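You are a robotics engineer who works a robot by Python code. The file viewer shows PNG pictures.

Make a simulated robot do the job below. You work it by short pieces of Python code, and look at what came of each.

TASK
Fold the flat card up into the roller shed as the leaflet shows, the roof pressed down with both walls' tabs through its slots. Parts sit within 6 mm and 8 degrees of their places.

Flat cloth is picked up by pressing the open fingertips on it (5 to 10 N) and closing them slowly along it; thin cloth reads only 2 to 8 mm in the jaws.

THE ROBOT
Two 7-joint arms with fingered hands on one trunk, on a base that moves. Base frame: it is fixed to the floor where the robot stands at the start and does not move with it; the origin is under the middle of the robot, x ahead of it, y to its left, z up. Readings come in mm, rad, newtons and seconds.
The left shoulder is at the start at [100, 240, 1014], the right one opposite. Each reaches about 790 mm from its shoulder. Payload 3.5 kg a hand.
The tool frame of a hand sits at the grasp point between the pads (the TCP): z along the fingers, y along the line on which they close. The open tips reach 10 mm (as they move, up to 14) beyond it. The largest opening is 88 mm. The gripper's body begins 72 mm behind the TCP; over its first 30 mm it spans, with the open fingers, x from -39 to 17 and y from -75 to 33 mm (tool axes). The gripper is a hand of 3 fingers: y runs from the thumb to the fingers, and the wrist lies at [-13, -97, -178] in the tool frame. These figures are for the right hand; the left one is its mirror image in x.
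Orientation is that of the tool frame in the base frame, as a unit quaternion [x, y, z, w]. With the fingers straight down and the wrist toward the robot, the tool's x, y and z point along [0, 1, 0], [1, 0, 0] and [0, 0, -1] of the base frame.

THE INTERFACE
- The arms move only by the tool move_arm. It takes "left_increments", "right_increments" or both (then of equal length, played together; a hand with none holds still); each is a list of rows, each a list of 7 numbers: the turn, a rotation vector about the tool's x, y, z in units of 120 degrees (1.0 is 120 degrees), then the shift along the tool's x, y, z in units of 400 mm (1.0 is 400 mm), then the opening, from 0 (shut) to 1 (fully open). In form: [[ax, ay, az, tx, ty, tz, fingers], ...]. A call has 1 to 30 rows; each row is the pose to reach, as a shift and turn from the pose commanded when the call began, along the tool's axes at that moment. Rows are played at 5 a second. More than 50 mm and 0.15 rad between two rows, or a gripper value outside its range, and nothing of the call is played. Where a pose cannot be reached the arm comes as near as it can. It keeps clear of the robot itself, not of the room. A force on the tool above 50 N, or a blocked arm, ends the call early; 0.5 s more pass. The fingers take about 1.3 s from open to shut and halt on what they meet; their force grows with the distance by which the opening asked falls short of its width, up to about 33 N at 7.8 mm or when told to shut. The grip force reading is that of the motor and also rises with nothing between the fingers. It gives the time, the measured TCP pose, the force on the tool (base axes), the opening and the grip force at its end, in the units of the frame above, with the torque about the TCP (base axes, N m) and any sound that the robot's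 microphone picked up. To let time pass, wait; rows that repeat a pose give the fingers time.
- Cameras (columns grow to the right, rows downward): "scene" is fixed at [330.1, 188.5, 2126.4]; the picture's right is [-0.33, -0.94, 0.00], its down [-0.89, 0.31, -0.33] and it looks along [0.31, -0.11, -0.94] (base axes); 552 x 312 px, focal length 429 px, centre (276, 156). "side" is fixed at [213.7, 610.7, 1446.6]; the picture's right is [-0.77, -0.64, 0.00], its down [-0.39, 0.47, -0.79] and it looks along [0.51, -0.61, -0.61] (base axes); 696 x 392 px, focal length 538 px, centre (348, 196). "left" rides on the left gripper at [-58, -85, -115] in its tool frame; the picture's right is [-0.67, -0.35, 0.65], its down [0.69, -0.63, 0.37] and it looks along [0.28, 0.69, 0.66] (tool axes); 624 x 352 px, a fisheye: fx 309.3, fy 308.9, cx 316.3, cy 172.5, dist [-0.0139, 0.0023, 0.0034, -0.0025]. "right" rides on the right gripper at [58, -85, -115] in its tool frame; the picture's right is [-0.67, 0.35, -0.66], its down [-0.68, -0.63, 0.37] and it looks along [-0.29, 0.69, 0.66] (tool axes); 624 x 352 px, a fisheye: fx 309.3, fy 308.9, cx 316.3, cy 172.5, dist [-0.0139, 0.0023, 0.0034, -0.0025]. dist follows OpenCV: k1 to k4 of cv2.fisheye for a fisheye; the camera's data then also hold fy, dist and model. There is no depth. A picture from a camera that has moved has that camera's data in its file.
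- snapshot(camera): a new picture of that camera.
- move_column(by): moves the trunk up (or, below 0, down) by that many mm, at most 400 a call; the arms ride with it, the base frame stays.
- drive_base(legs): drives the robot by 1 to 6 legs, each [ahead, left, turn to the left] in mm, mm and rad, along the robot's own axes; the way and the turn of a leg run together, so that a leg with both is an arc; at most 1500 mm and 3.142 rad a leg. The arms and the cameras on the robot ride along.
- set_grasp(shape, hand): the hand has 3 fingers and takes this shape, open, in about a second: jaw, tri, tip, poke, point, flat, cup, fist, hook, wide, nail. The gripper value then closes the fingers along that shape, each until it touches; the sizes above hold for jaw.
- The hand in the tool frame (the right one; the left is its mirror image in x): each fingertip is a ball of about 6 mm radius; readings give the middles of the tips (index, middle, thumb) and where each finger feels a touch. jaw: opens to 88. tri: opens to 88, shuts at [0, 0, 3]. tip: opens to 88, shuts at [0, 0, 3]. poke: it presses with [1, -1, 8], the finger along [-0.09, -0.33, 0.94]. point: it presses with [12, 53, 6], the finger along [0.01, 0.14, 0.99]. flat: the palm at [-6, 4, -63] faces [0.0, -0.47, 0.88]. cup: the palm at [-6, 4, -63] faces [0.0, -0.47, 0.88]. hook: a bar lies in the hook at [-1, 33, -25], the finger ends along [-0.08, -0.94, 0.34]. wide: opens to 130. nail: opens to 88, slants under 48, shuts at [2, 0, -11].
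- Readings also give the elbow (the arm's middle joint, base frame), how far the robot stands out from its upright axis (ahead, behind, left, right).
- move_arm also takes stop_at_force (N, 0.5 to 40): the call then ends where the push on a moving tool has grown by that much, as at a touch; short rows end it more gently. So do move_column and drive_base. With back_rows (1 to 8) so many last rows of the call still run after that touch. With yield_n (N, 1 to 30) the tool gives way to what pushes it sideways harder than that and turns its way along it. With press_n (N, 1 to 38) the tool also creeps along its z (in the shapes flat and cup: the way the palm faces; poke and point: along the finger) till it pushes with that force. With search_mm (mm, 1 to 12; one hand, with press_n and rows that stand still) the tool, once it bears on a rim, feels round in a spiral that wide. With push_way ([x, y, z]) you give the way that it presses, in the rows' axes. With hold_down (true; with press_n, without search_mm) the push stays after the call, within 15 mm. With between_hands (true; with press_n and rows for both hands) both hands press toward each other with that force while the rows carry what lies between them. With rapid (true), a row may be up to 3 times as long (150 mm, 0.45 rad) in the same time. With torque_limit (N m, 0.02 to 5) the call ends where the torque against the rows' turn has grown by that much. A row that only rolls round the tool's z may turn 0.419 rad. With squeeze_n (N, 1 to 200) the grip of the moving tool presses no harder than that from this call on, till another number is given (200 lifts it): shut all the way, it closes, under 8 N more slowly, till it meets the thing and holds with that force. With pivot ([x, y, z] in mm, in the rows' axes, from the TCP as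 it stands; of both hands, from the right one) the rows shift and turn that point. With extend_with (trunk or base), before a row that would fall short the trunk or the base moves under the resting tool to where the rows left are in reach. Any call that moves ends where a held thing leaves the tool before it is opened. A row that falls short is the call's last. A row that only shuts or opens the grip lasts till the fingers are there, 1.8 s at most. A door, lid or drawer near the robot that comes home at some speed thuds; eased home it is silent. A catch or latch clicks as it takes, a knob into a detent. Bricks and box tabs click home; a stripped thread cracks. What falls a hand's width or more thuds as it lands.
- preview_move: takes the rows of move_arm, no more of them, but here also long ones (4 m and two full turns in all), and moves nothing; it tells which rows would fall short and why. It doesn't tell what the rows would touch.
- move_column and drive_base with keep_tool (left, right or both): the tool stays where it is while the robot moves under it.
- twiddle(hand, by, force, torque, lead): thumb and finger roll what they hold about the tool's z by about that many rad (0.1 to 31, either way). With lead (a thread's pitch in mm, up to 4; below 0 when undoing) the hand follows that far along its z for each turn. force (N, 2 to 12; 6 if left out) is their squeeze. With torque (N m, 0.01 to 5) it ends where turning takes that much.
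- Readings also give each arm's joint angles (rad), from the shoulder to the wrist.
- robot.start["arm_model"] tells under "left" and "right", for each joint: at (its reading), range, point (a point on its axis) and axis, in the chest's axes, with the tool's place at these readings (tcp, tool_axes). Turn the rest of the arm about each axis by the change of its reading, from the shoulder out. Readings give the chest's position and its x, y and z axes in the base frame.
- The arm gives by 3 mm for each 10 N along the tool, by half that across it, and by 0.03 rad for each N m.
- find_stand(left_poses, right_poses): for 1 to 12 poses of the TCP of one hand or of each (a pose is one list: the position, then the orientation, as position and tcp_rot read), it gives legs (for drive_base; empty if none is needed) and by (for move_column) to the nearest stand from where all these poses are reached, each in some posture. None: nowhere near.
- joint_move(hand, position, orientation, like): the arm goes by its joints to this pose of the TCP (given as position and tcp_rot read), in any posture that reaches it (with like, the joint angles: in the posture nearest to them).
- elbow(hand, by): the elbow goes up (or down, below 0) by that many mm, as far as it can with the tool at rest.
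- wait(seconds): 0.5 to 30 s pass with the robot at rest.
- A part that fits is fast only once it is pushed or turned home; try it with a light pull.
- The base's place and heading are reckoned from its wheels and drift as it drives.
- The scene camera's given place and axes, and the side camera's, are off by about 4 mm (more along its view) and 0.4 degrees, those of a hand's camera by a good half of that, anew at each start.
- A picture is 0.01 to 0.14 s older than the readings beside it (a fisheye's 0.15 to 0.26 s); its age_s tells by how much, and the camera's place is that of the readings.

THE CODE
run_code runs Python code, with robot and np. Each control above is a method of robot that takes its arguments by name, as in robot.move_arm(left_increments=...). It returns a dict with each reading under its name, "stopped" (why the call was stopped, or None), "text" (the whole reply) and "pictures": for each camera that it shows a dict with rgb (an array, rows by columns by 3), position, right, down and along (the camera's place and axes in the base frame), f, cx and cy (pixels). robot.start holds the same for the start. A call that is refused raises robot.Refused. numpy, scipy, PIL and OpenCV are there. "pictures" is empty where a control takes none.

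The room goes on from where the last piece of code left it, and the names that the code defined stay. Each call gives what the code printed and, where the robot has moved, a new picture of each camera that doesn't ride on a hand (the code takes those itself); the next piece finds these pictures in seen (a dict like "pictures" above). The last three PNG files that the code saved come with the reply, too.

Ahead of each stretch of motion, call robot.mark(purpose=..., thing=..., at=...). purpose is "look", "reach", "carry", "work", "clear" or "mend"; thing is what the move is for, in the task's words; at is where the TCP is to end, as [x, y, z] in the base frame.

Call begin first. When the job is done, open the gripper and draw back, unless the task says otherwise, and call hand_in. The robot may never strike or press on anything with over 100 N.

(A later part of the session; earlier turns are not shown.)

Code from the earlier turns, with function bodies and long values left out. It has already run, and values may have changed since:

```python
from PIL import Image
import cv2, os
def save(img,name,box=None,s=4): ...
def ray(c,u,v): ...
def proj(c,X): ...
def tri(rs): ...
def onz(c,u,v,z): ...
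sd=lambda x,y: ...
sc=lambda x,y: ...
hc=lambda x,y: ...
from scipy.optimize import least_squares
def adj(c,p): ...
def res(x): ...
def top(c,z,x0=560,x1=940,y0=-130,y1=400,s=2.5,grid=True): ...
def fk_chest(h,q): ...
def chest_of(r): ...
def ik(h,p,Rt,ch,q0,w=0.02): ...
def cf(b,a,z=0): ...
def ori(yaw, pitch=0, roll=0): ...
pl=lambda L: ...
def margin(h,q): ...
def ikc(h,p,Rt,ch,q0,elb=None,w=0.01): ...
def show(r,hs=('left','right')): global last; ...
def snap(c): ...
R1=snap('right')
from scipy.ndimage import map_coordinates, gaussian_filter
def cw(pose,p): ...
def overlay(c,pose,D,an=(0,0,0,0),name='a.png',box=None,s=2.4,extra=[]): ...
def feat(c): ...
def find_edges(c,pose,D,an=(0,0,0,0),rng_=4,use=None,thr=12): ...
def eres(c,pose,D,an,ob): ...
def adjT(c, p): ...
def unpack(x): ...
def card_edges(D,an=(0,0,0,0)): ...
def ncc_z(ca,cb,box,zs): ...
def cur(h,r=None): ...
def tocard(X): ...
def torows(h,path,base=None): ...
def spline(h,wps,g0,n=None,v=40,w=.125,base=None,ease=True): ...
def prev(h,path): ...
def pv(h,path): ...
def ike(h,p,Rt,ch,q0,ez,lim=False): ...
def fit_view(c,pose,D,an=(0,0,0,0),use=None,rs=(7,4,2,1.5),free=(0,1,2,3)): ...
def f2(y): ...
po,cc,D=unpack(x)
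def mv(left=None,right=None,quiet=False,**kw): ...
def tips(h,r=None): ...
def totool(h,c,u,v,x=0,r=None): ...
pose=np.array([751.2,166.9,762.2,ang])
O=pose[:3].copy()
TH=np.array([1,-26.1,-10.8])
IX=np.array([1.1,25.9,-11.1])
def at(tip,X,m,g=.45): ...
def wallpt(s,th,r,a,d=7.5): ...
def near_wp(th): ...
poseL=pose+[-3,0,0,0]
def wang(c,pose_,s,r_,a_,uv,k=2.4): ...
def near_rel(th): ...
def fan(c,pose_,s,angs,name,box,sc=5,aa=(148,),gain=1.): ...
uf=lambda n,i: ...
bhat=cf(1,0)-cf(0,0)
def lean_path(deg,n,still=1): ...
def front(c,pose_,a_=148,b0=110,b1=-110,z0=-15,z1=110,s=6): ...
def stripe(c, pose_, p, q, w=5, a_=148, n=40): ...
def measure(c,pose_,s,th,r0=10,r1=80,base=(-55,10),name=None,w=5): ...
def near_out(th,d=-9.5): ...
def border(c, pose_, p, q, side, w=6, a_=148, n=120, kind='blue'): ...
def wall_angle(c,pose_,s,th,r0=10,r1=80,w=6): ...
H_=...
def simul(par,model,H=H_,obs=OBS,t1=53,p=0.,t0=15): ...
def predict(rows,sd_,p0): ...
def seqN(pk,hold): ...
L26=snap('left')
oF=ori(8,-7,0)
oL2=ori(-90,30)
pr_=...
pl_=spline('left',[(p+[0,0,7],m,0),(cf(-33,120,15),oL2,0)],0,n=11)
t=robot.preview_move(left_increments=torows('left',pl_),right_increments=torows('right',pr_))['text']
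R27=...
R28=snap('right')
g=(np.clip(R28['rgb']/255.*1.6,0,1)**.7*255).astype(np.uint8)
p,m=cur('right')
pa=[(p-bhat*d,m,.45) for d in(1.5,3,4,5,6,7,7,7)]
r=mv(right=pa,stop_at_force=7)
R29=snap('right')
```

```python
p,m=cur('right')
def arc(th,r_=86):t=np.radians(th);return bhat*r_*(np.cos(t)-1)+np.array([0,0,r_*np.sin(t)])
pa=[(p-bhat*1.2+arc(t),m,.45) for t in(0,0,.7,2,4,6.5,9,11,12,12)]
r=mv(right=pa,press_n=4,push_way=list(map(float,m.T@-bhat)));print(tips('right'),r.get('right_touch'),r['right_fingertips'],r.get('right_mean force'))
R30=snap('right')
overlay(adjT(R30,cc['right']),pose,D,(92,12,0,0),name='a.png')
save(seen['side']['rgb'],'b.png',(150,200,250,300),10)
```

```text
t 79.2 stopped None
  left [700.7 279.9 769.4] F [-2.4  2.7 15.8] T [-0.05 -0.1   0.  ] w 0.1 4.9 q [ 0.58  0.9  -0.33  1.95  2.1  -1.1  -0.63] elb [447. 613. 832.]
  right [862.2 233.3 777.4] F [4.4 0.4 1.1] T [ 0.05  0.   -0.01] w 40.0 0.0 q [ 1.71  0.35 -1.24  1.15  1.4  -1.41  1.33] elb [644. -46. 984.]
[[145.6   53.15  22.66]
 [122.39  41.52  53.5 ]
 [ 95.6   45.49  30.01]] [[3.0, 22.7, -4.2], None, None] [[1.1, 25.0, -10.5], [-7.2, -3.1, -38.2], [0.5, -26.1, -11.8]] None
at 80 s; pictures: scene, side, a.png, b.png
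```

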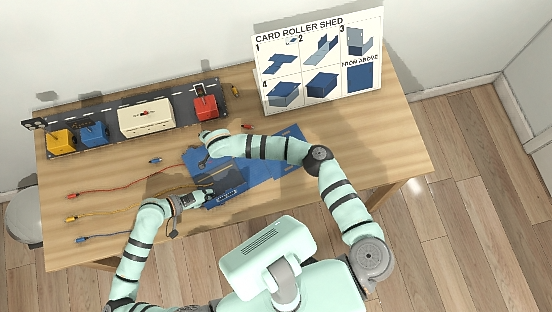

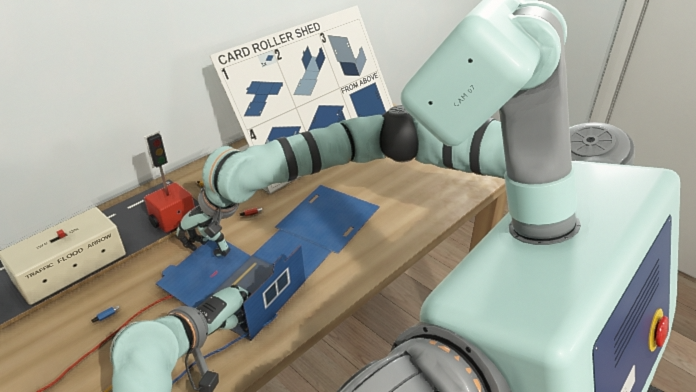

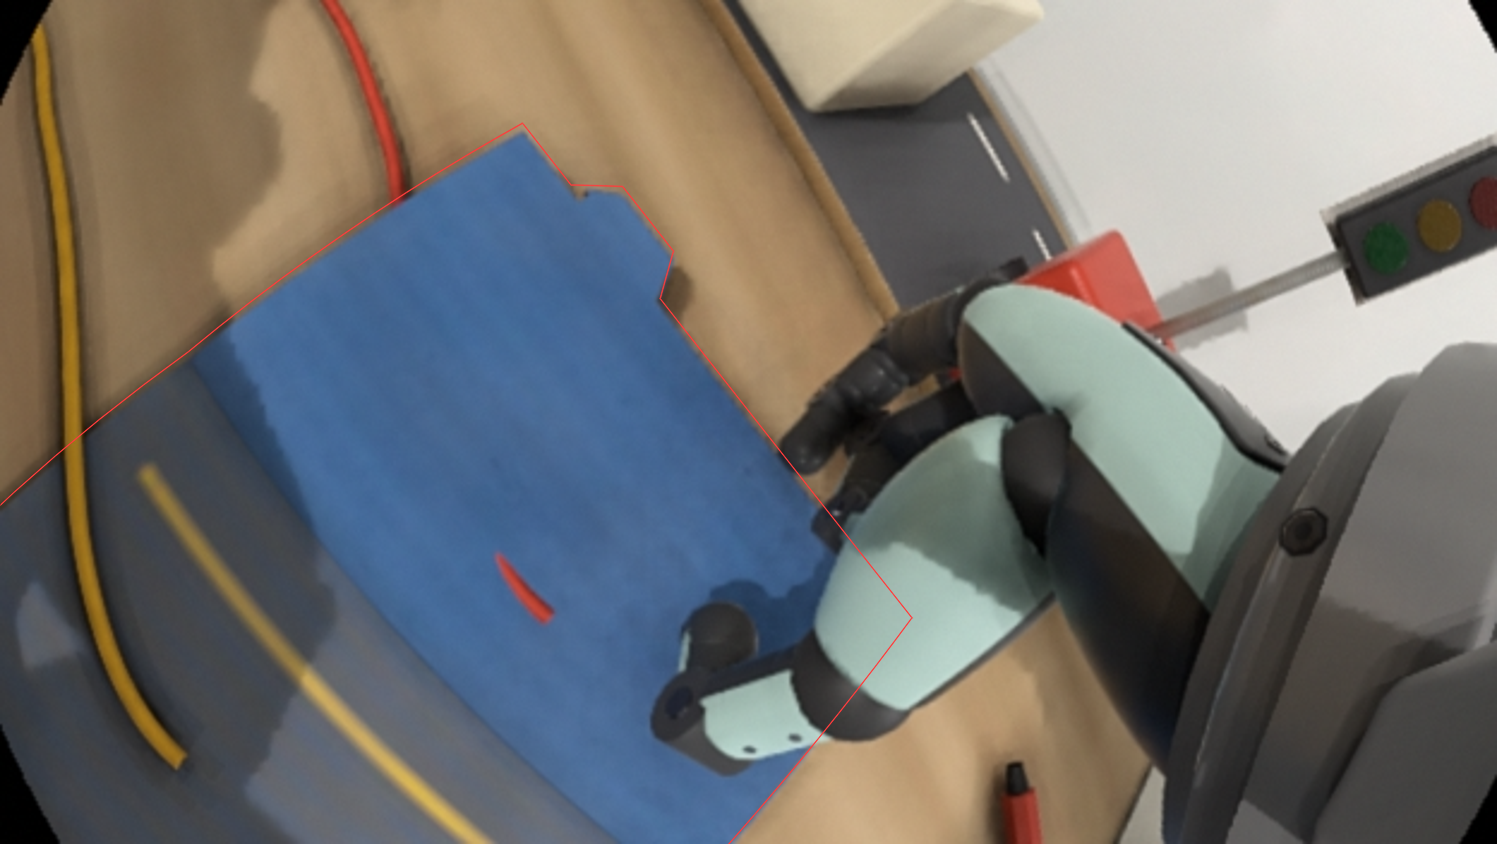

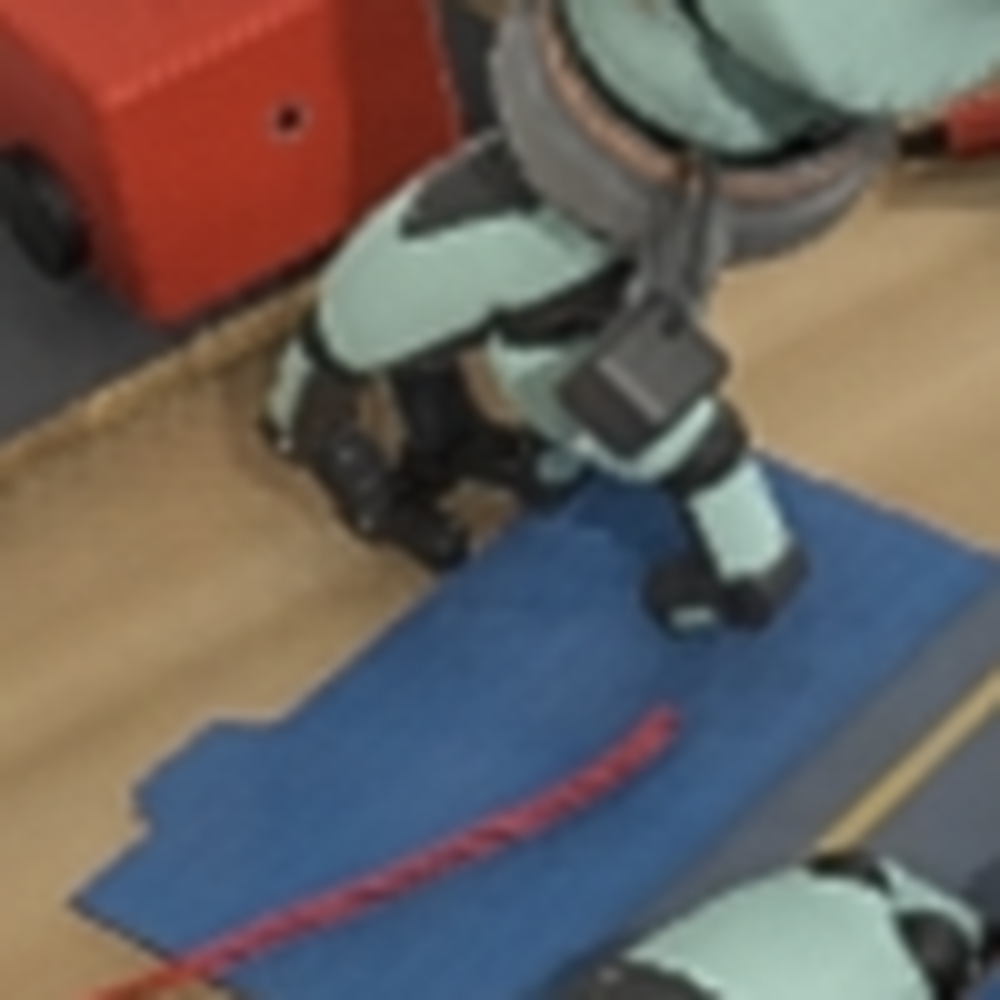

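```python
p,m=cur('right');e=bhat*np.cos(np.radians(32))+np.array([0,0,np.sin(np.radians(32))])
pa=[(p+arc(t,85)-arc(11.3,85),m,.45) for t in(13,17,22,27,32,37,41,44,45,45,45,45)]
r=mv(right=pa,press_n=3.5,push_way=list(map(float,m.T@-e)));print(tips('right'),r.get('right_touch'),r['right_fingertips'],r.get('right_mean force'))
R31=snap('right')
overlay(adjT(R31,cc['right']),pose,D,(92,45,0,0),name='a.png')
```

```text
t 84.5 stopped None
  left [700.7 279.8 769.4] F [-1.1  1.3 16.2] T [-0.02 -0.09  0.01] w 0.1 5.0 q [ 0.58  0.9  -0.33  1.95  2.1  -1.1  -0.63] elb [447. 615. 831.]
  right [839.6 229.  820. ] F [2.3 0.6 1.6] T [ 0.01 -0.03 -0.03] w 38.0 0.0 q [ 1.76  0.43 -1.22  1.32  1.49 -1.54  1.45] elb [ 646.  -67. 1006.]
[[121.35  51.84  66.16]
 [ 99.34  40.71  96.1 ]
 [ 72.59  44.69  72.57]] [[3.8, 22.1, -4.2], None, None] [[0.7, 23.6, -11.2], [-7.2, -3.1, -38.2], [0.5, -26.1, -11.8]] [3.0, 0.78, 2.37]
at 85 s; pictures: scene, side, a.png
```

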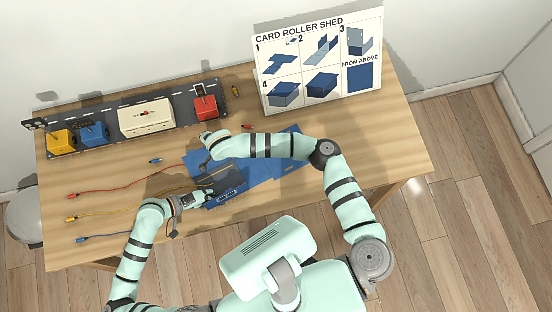

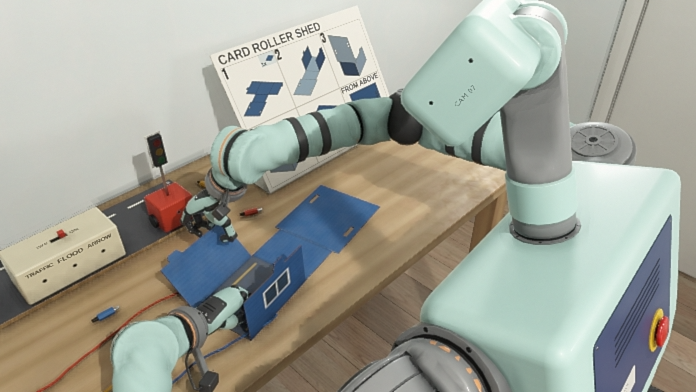

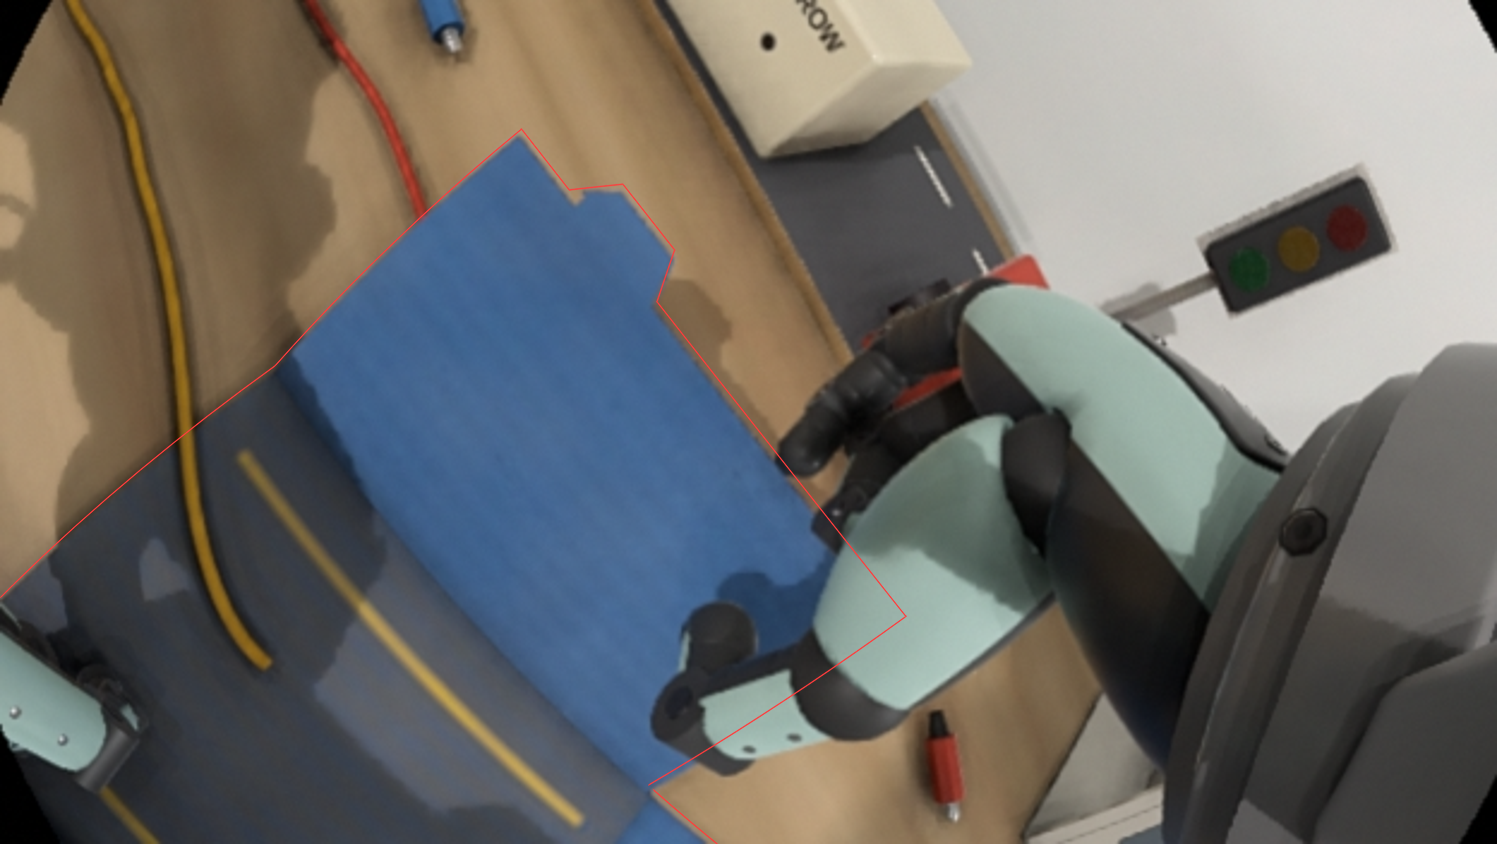

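```python
p,m=cur('right');ix=np.array([1.1,25.7,-11.1])
pa=[at(ix,wallpt(1,t,r_,52,0),m) for t,r_ in((45,94),(41,96.5),(36,98),(32,98),(30,98),(30,98))]
r=mv(right=pa);print(tips('right'),r.get('right_touch'))
R32=snap('right');c=adjT(R32,cc['right'])
def fit_ang(c,pose_,an,k,use,span=12):
    sc_=[]
    for t in np.arange(an[k]-span,an[k]+span+.1,1.):
        a=list(an);a[k]=t;ob=find_edges(c,pose_,D,a,rng_=2.5,use=use,thr=8);e=eres(c,pose_,D,a,ob);sc_.append((np.exp(-e**2/2).sum(),t))
    return max(sc_)
sc_=fit_ang(c,pose,(92,28,0,0),1,lambda n,i:n=='far',18);print(sc_)
overlay(c,pose,D,(92,sc_[1],0,0),name='a.png')
```

```text
t 89.2 stopped None
  left [700.8 279.8 769.4] F [-1.   2.4 15.6] T [-0.06 -0.1   0.02] w 0.1 4.8 q [ 0.58  0.9  -0.33  1.95  2.1  -1.1  -0.63] elb [447. 615. 831.]
  right [860.9 233.7 800.8] F [-0.2  0.7  1.3] T [-0.04  0.01  0.  ] w 39.7 0.1 q [ 1.74  0.37 -1.22  1.18  1.44 -1.46  1.34] elb [645. -53. 994.]
[[145.33  53.65  45.45]
 [121.18  42.11  76.9 ]
 [ 94.4   46.32  53.91]] None
(np.float64(20.567024392328854), np.float64(25.0))
at 90 s; pictures: scene, side, a.png
```

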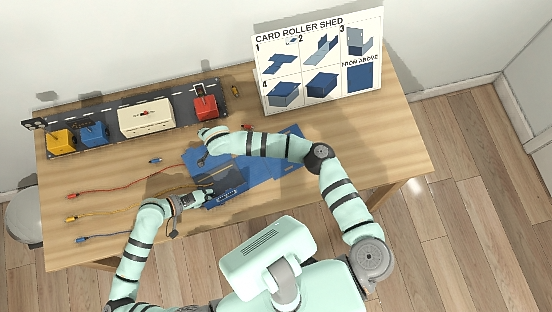

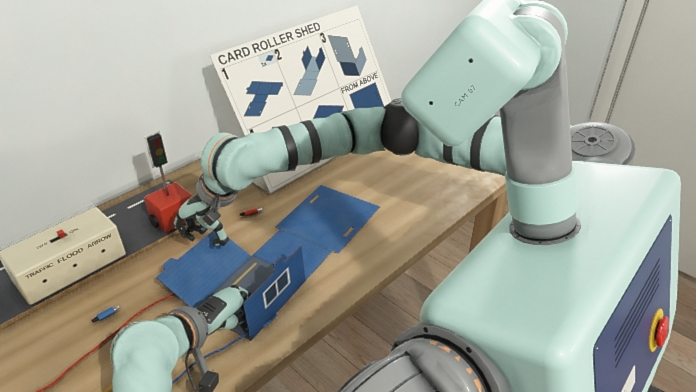

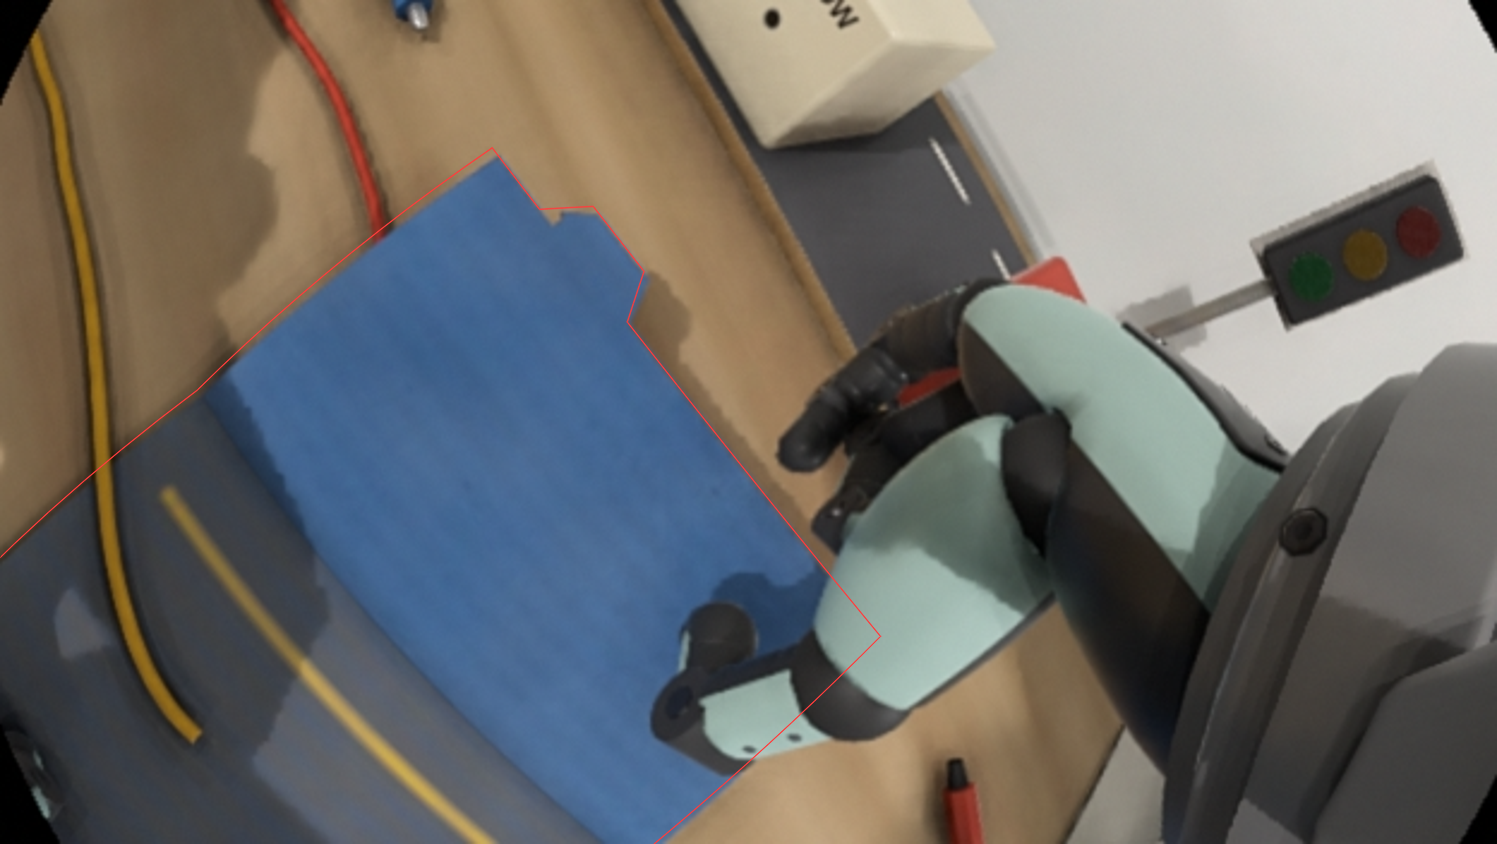

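```python
H2=H_+[(53.1,[104,94,82,72,72,82,94,100,101,101],-1),(57.0,[a+.3 for a in seqN(130.6,4)+[84,84]],1)]
OB2=[(26.5,69.8,1),(31.5,85.3,1),(38,93.84,1),(47.0,87.23,1),(51.2,94.58,1),(53.2,82.55,-1),(57.5,96.92,1)]
def sim2(k,mo,H,obs,t0,t1,p=0.):
    T=[];A=[];Sd=[]
    for te,rows,sd_ in H:
        ts=te-.05-.2*np.arange(len(rows))[::-1]+.25
        if A:T.append(ts[0]-.2);A.append(A[-1] if Sd[-1]==sd_ else rows[0]);Sd.append(sd_)
        T+=list(ts);A+=rows;Sd+=[sd_]*len(rows)
    T=np.maximum.accumulate(T);tt=np.arange(t0,t1,.02);th=np.interp(tt,T,A);sg=np.sign(np.interp(tt,T,Sd));out=[]
    for a,s_ in zip(th,sg):
        if (a-p)*s_>k[-1]:p+=.02*mo(a,p,k)
        out.append(p)
    return np.interp([o[0] for o in obs],tt,out)+np.array([o[2] for o in obs])*k[-1]
M2={'yield':(lambda q,p,k:np.sign(q-p)*max(0,abs(q-p)-k[0])/k[1],[30,1,6]),
    'keep':(lambda q,p,k:max(0,k[0]*q-p)/k[1]-max(0,p-q-k[2])/k[1],[.7,1.3,20,6]),
    'affine':(lambda q,p,k:max(0,k[0]*(q-k[3])-p)/k[1]-max(0,p-q-k[2])/k[1],[.7,1.3,20,5,6])}
F2={}
for n,(mo,k0) in M2.items():
    o=least_squares(lambda k:sim2(k,mo,H2,OB2,15,58)-[v[1] for v in OB2],k0,diff_step=1e-2);F2[n]=o.x;print(n,np.round(o.x,3).tolist(),o.fun)
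    for pk,hold in((129,10),(129,14),(131,10),(131,14)):
        rows=list(np.linspace(25,pk-3,11))+[pk]*hold+[pk-5,115,104,95,88];te=.2*len(rows)
        print('   ',pk,hold,sim2(o.x,mo,[(te,rows,1)],[(te+.4,0,1)],0,te+.5,19).round(1))
```

```text
scipy/optimize/_lsq/trf.py:527: RuntimeWarning: overflow encountered in dot
  cost_new = 0.5 * np.dot(f_new, f_new)
yield [47.188, 0.455, 5.933] [-4.89 -0.19  0.57  7.18 -0.17 -0.   -2.51]
    129 10 [87.5]
    129 14 [87.7]
    131 10 [89.5]
    131 14 [89.7]
keep [0.71, 1.604, 5.89, 5.109] [-0.28 -0.46  0.19  1.01  1.07 -0.06 -1.6 ]
    129 10 [86.2]
    129 14 [90.]
    131 10 [87.3]
    131 14 [91.3]
affine [0.597, 2.544, -3.12, -33.025, 4.454] [ 0.52 -0.7  -0.24  0.32  1.17 -0.03 -0.96]
    129 10 [82.]
    129 14 [86.7]
    131 10 [82.7]
    131 14 [87.6]
at 90 s; pictures: none, as the robot has not moved
```

```python
def far_o(th):return ori(np.interp(th,[50,115],[8,42]),np.interp(th,[50,115],[-7,-5]),0)
def far_wp(th,r_=None,d=None):
    r_=r_ or np.interp(th,[25,45,60,90,127],[85,83,81,79.5,78]);d=d or np.interp(th,[25,90,130],[7,8,10])
    return at(ix,wallpt(1,th,r_,np.interp(th,[30,110],[52,42]),d),far_o(th))
pa=[far_wp(24,98,4),far_wp(22,95,10),far_wp(22,88,10),far_wp(25,85.5,8)]+[far_wp(t) for t in(31,39,48,57,66,76,86,96,106,115,122,127,130,131,131)]
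t=prev('right',pa);print(t)
if t.startswith('every'):
    robot.mark(purpose='work',thing='far wall of the card',at=list(map(float,pa[-1][0])))
    r=mv(right=pa);print(tips('right'),r.get('right_touch'),r.get('left_touch'))
    r=robot.wait(seconds=3);show(r);print(r.get('right_touch'),r.get('left_touch'))
    R33=snap('right');L33=snap('left')
    overlay(adjT(R33,cc['right']),pose,D,(92,131,0,0),name='a.png');overlay(adjT(L33,cc['left']),pose,D,(92,131,0,0),name='b.png')
```

```text
every row is in reach
right fingertips at the last pose, as now bent (base frame): [[760.0, 210.0, 826.0], [751.0, 184.0, 858.0], [728.0, 170.0, 833.0]]
t 96.1 stopped None
  left [700.8 279.6 769.4] F [-1.3  2.1 15.3] T [-0.04 -0.07  0.05] w 0.1 4.7 q [ 0.58  0.9  -0.33  1.95  2.11 -1.1  -0.63] elb [447. 615. 831.]
  right [743.7 188.4 819.1] F [ 0.6 -0.5  0.2] T [ 0.01  0.01 -0.01] w 39.6 0.0 q [ 1.58  0.71 -1.11  1.84  1.54 -1.42  0.99] elb [ 633. -161.  984.]
[[ 14.13  40.65  64.66]
 [  0.76  17.19  95.24]
 [-23.22   6.34  71.35]] [[3.3, 22.8, -4.1], None, None] None
t 99.4 stopped None
  left [700.8 279.6 769.4] F [-0.7  1.7 15.1] T [-0.03 -0.1   0.03] w 0.1 4.7 q [ 0.58  0.9  -0.33  1.95  2.11 -1.1  -0.63] elb [451. 612. 833.]
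  right [743.8 188.6 819.2] F [0.7 0.9 0.4] T [ 0.    0.02 -0.01] w 40.2 0.0 q [ 1.58  0.71 -1.11  1.84  1.54 -1.42  0.99] elb [ 633. -161.  984.]
[[3.2, 23.4, -3.8], None, None] None
at 101 s; pictures: scene, side, a.png, b.png
```

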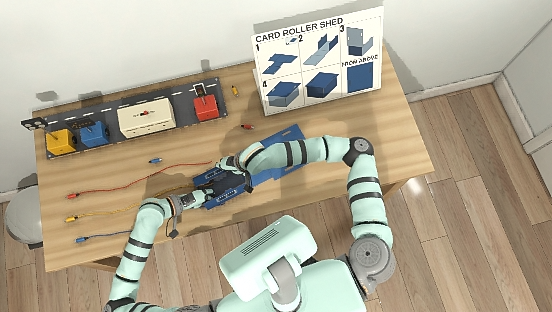

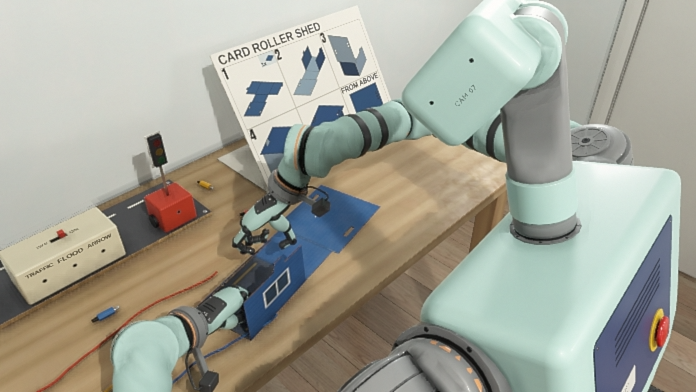

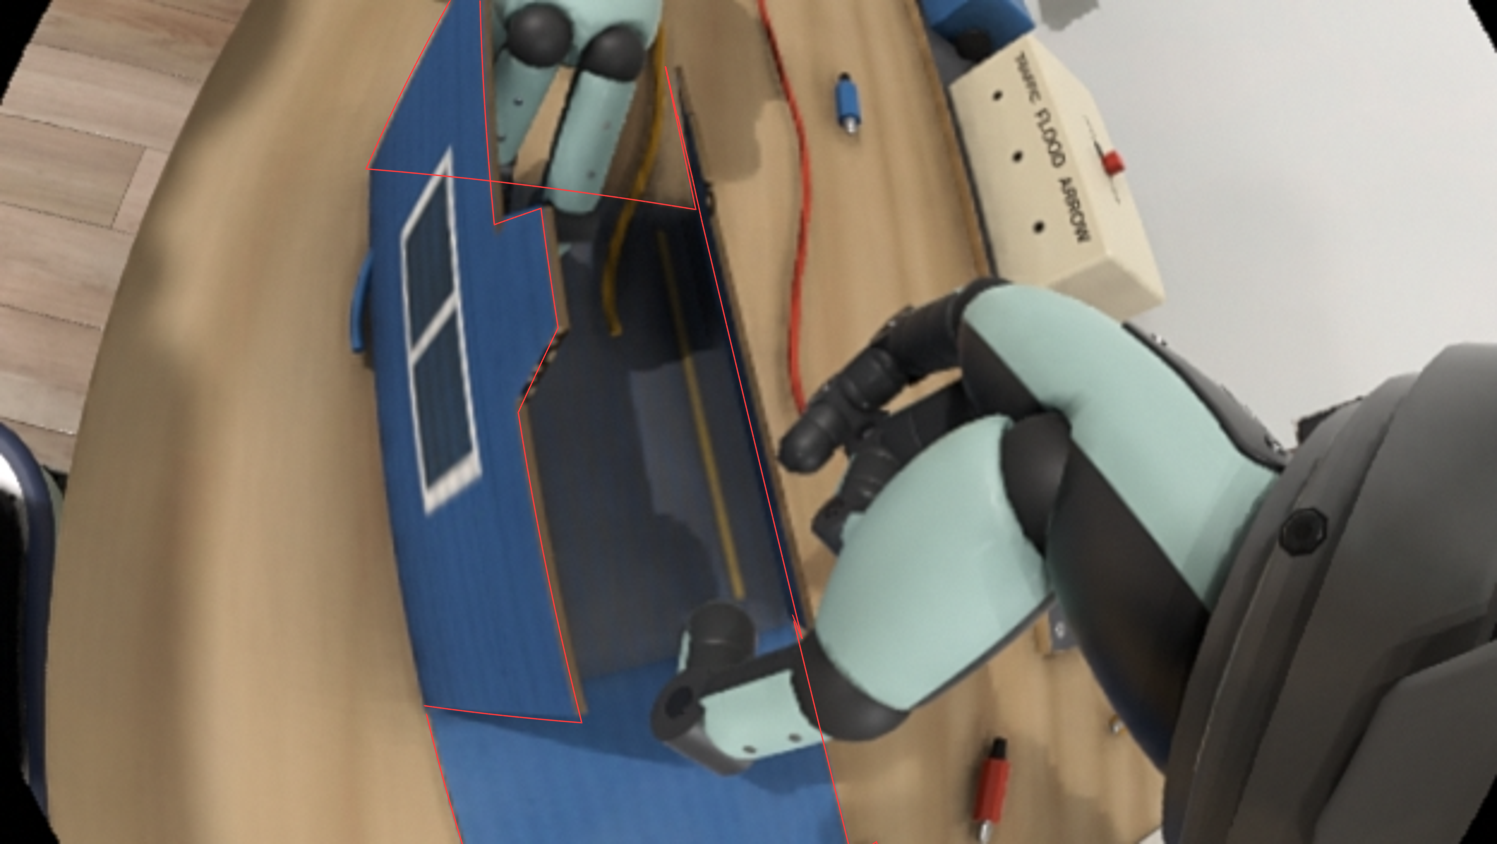

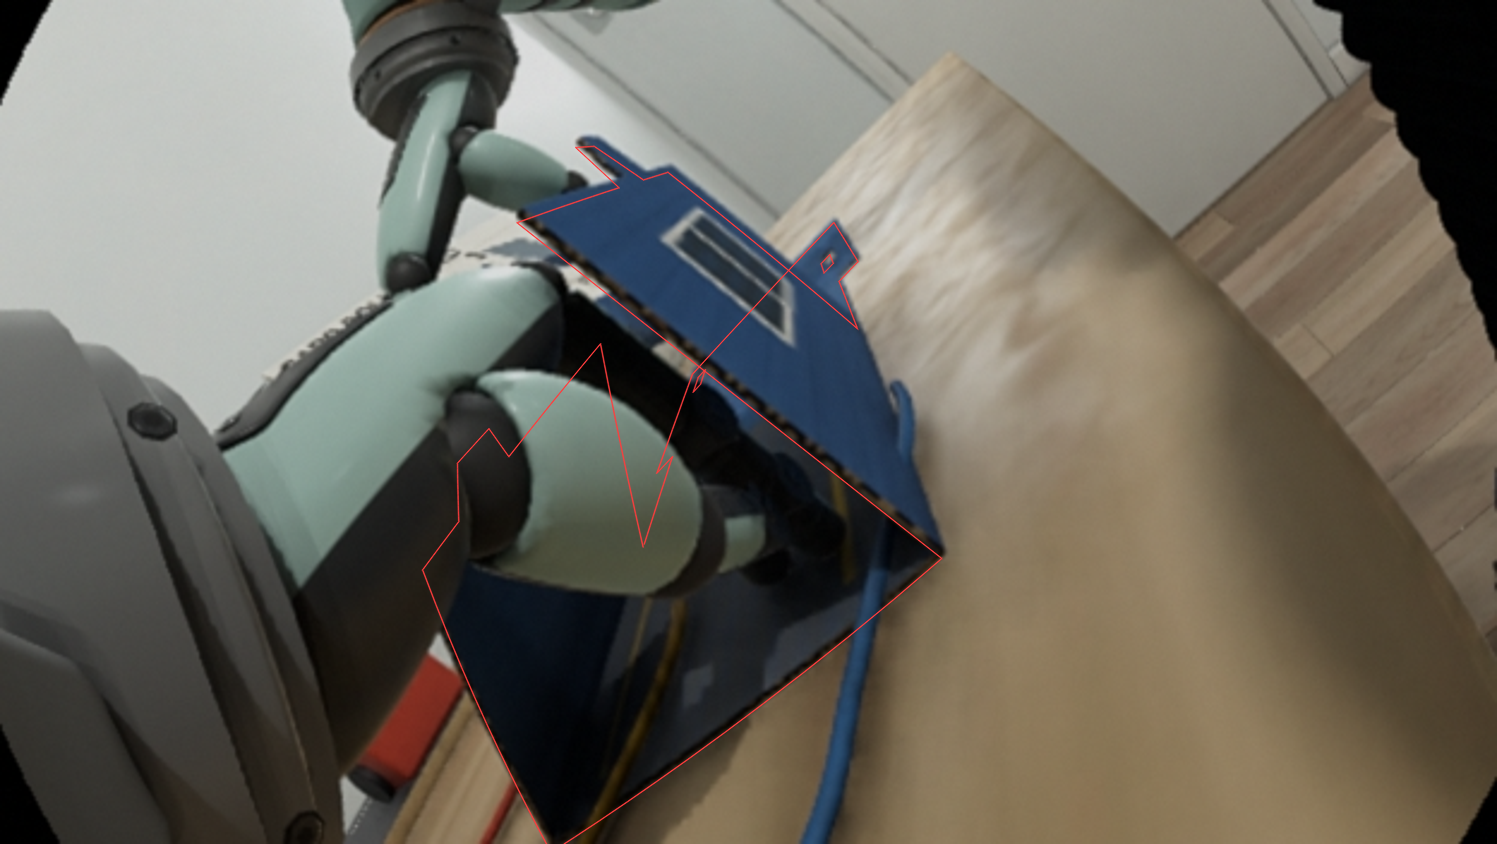

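```python
oF2=far_o(131)
pa=[at(ix,wallpt(1,t,79,np.interp(t,[84,131],[50,42]),8.5),oF2) for t in(127,119,109,100,92,87,85,85,85)]
r=mv(right=pa,quiet=True);print(tips('right'),r.get('right_touch'))
R34=snap('right');L34=snap('left');c=adjT(R34,cc['right'])
overlay(c,pose,D,(92,95,0,0),name='a.png',box=(60,0,380,352),s=4)
overlay(adjT(L34,cc['left']),pose,D,(92,95,0,0),name='b.png')
```

```text
t 104.7 stopped None
  right [802.4 206.5 829.5] F [0.4 0.4 1. ] T [-0.02  0.03  0.01] w 39.3 0.0 q [ 1.63  0.59 -1.09  1.54  1.61 -1.39  0.78] elb [ 640. -128.  986.]
[[ 75.32  48.94  75.03]
 [ 61.83  26.01 105.61]
 [ 37.67  15.15  81.9 ]] None
at 106 s; pictures: scene, side, a.png, b.png
```

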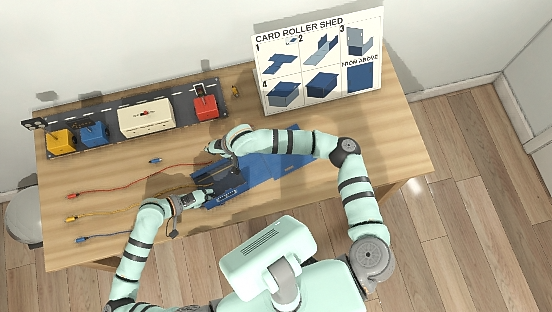

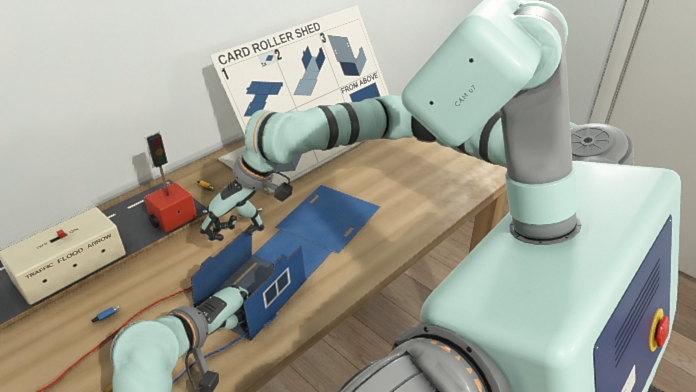

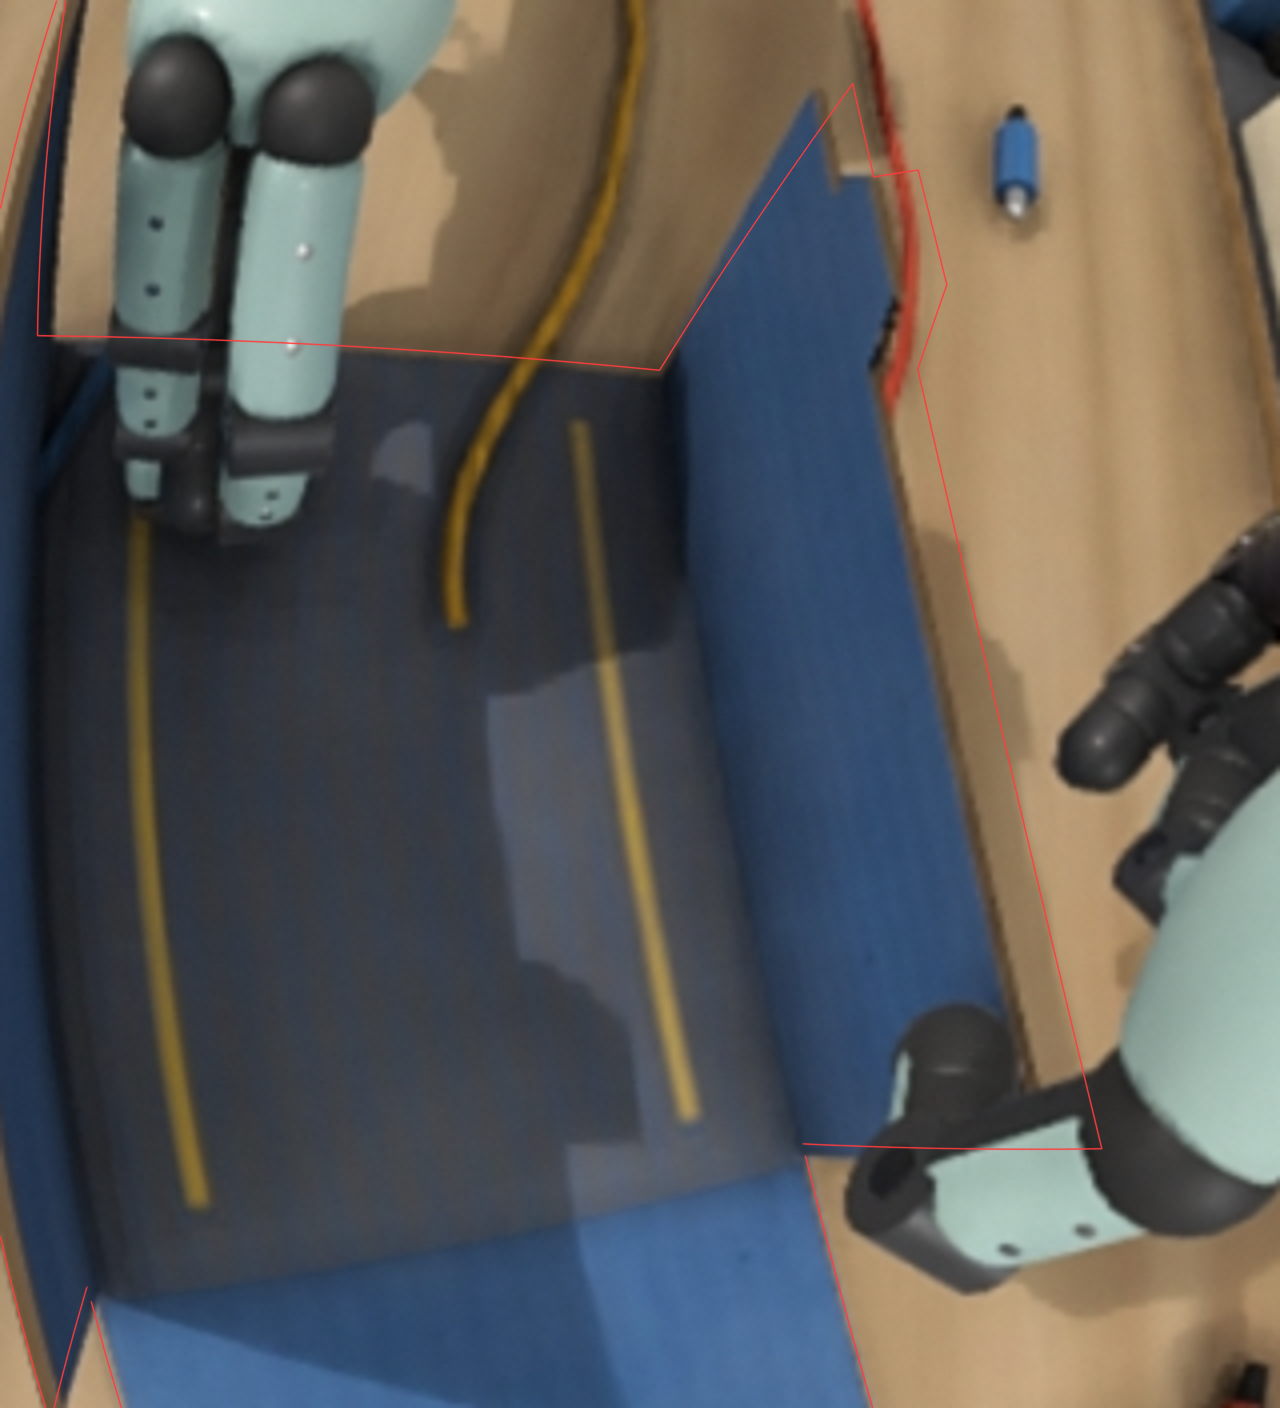

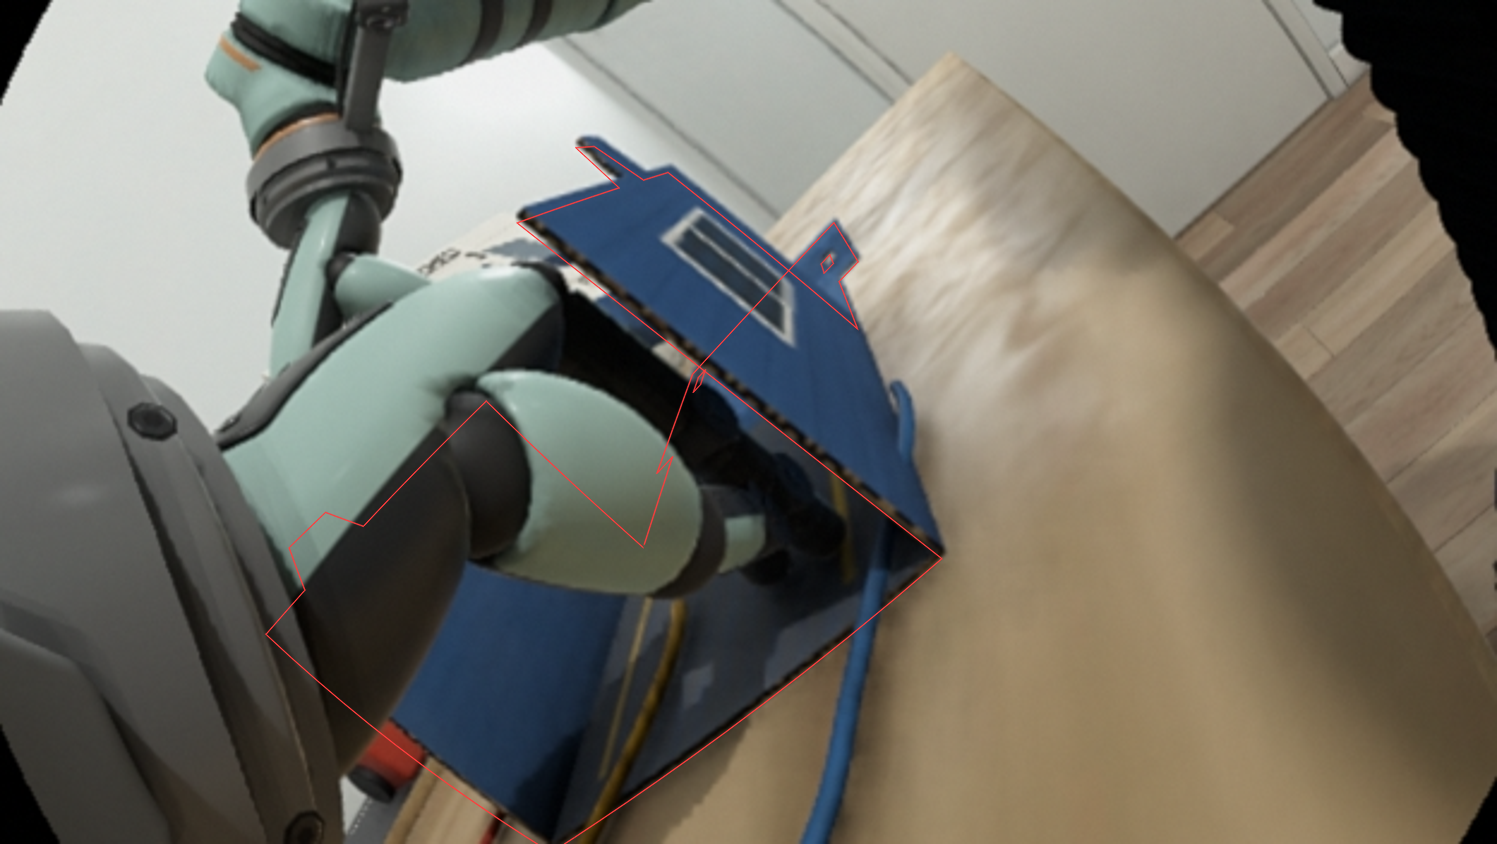

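```python
# yellow stripes in card coordinates
c1=adjT(R1,cc['right'])
for uv in((232,388),(397,506),(308,297),(456,409)):print(tocard(onz(c1,uv[0]/2.4,uv[1]/2.4,O[2])))
GE=dict(HB=59.5,H=84.9,a0=.6,L=147.6,h2=87.3,Lr=162,bw=60,rw=72.8,hb=0.)
def face_edges(an,cam,g=GE):
    tn,tf,tb,tr=np.radians(an);E=[];Z=np.array([0,0,1.]);A=np.array([0,1.,0]);B=np.array([1.,0,0])
    def panel(nm,o,u,v,poly):
        n=np.cross(u,v);o=o+.75*n*np.sign((cam-o)@n)
        for (p,q,ins) in poly:E.append((nm,o+p[0]*u+p[1]*v,o+q[0]*u+q[1]*v,ins[0]*u+ins[1]*v))
    for nm,s,t,ta,T in(('near',-1,tn,61.6,15.6),('far',1,tf,113.8,9.8)):
        H=g['H'];a0=g['a0'];L=g['L']
        panel(nm,np.array([s*g['HB'],0,-.75]),s*B*np.cos(t)+Z*np.sin(t),A,[((0,a0),(H,a0),(0,1)),((0,L),(H,L),(0,-1)),((H,a0),(H,ta-17),(-1,0)),((H,ta+17),(H,L),(-1,0)),((H+T,ta-9),(H+T,ta+9),(-1,0))])
    panel('base',np.array([0,0,-.75]),B,A,[((-58,g['L']),(58,g['L']),(0,-1))])
    u=-A*np.cos(tb)+Z*np.sin(tb);o=np.array([0,g['hb'],-.75]);w=g['bw']
    panel('back',o,u,B,[((2,-w),(g['h2'],-w),(0,1)),((2,w),(g['h2'],w),(0,-1))])
    o=o+g['h2']*u;u=-A*np.cos(tb+tr)+Z*np.sin(tb+tr);w=g['rw'];Lr=g['Lr']
    panel('roof',o,u,B,[((0,-w),(Lr,-w),(0,1)),((0,w),(Lr,w),(0,-1)),((Lr,-w),(Lr,w),(-1,0))])
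    return E
def samp(c,uv):
    im=c['rgb'].astype(float);return np.stack([map_coordinates(im[...,k],[uv[...,1]-.5,uv[...,0]-.5],order=1,mode='nearest') for k in range(3)],-1)
YS=[(np.array([-42.3,15,0]),np.array([-42.3,133,0])),(np.array([42.3,15,0]),np.array([42.3,133,0]))]
def fit_all(c,pose_,an,free=(0,1),rs=(5,3,2,2),use=None,name=None,box=None,s=3,sig=(1.5,.005),stripes=True):
    an=np.array(an,float);free=list(free);z=np.r_[np.zeros(6),an[free]];p0=cw(pose_,[0,0,0])[0]
    def cam_of(z):return adjT(c,z[:6])
    d=c['position']-pose_[:3];cs,sn=np.cos(pose_[3]),np.sin(pose_[3]);cam=np.array([cs*d[0]+sn*d[1],-sn*d[0]+cs*d[1],d[2]])
    def E_of(z):a=an.copy();a[free]=z[6:];return face_edges(a,cam)+[('y',p,q,np.array([1.,0,0])) for p,q in (YS if stripes else [])]
    for rg in rs:
        cz=cam_of(z);ob=[]
        for k,(nm,p,q,ins) in enumerate(E_of(z)):
            if use and nm not in use:continue
            Ln=np.linalg.norm(q-p)
            for t in np.linspace(2.5/Ln,1-2.5/Ln,max(2,int(Ln/4))):
                X=p+t*(q-p);uv=proj(cz,cw(pose_,[X,X+.01*(q-p),X+ins]));dd=uv[1]-uv[0];nn=np.array([-dd[1],dd[0]])/np.linalg.norm(dd)
                w=(uv[2]-uv[0])@nn
                if abs(w)<.25 or not(5<uv[0,0]<c['rgb'].shape[1]-5 and 5<uv[0,1]<c['rgb'].shape[0]-5):continue
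                nn*=-np.sign(w);ss=np.arange(-rg-2,rg+2.01,.1);I=samp(c,uv[0]+ss[:,None]*nn)
                if nm=='y':
                    Y=I[:,0]+I[:,1]-2*I[:,2];ss=np.arange(-rg-6,rg+6.01,.1);I=samp(c,uv[0]+ss[:,None]*nn);Y=I[:,0]+I[:,1]-2*I[:,2];Y=Y-max(Y[0],Y[-1])
                    if Y.max()>35:W_=np.clip(Y-.4*Y.max(),0,None);ob.append((k,t,uv[0]+nn*(W_@ss)/W_.sum(),nn))
                    continue
                f_=(I[:,2]-I[:,0])/(I[:,2]+I[:,0]+10);i0=f_[:8].mean();i1=f_[20:].min()
                if i0<(.15 if nm!='base' else 0) or i1>-.02:continue
                j=np.argmax(f_<(i0+i1)/2);a_=I[max(j-18,0)];b_=I[min(j+12,len(ss)-1)];g_=(I-a_)@(b_-a_)/((b_-a_)@(b_-a_)+1e-6)
                jj=max(j-18,0)+np.argmax(g_[max(j-18,0):]>.5)
                if abs(ss[jj])<=rg:ob.append((k,t,uv[0]+ss[jj]*nn,nn))
        U=np.array([o[2] for o in ob]);N=np.array([o[3] for o in ob])
        def g(z):
            E=E_of(z);X=np.array([E[k][1]+t*(E[k][2]-E[k][1]) for k,t,_,_ in ob])
            return np.r_[((proj(cam_of(z),cw(pose_,X))-U)*N).sum(1)/.6,z[:3]/sig[0],z[3:6]/sig[1]]
        o=least_squares(g,z,loss='soft_l1',x_scale='jac');z=o.x
    E=E_of(z);cnt={}
    for k,*_ in ob:cnt[E[k][0]]=cnt.get(E[k][0],0)+1
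    sd_=np.sqrt(np.diag(np.linalg.inv(o.jac.T@o.jac)))[6:]
    print('angles',z[6:],'+-',sd_,'cam',z[:3],np.degrees(z[3:6]),'rms',round(float(np.median(abs(o.fun))*.6),2),cnt)
    if name:
        im=Image.fromarray((np.clip(c['rgb']/255.*1.15,0,1)**.8*255).astype(np.uint8));box=box or(0,0,im.width,im.height)
        im=np.array(im.crop(box).resize((int((box[2]-box[0])*s),int((box[3]-box[1])*s)),Image.BICUBIC))
        for _,p,q,_ in E:
            for uv in (proj(cam_of(z),cw(pose_,np.linspace(p,q,14)))-box[:2])*s:cv2.circle(im,(int(uv[0]),int(uv[1])),1,(255,0,0),-1)
        Image.fromarray(im).save(name)
    return z,cam_of(z)
_=fit_all(adjT(R34,cc['right']),pose,(92,101,0,0),name='a.png',box=(40,0,380,352),s=4)
_=fit_all(adjT(R33,cc['right']),pose,(92,128,0,0))
_=fit_all(adjT(L34,cc['left']),pose,(92,101,0,0),name='b.png',s=2.4)
_=fit_all(adjT(L26,cc['left']),poseL,(92,0,0,0),free=(0,))
```

```text
[-43.1 135.8   0. ]
[-40.63   8.79   0.  ]
[ 39.63 135.17   0.  ]
[40.38  8.62  0.  ]
angles [ 89.55 100.62] +- [0.27 0.34] cam [ 1.01 -7.47 -6.83] [-1.11  0.25 -1.98] rms 0.33 {'near': 34, 'far': 25, 'base': 16, 'y': 54}
Traceback (most recent call last):
  File "code52", line 64, in <module>
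    _=fit_all(adjT(R33,cc['right']),pose,(92,128,0,0))
  File "code52", line 54, in fit_all
    sd_=np.sqrt(np.diag(np.linalg.inv(o.jac.T@o.jac)))[6:]
                        ~~~~~~~~~~~~~^^^^^^^^^^^^^^^
numpy.linalg.LinAlgError: Singular matrix
at 106 s; pictures: a.png
```

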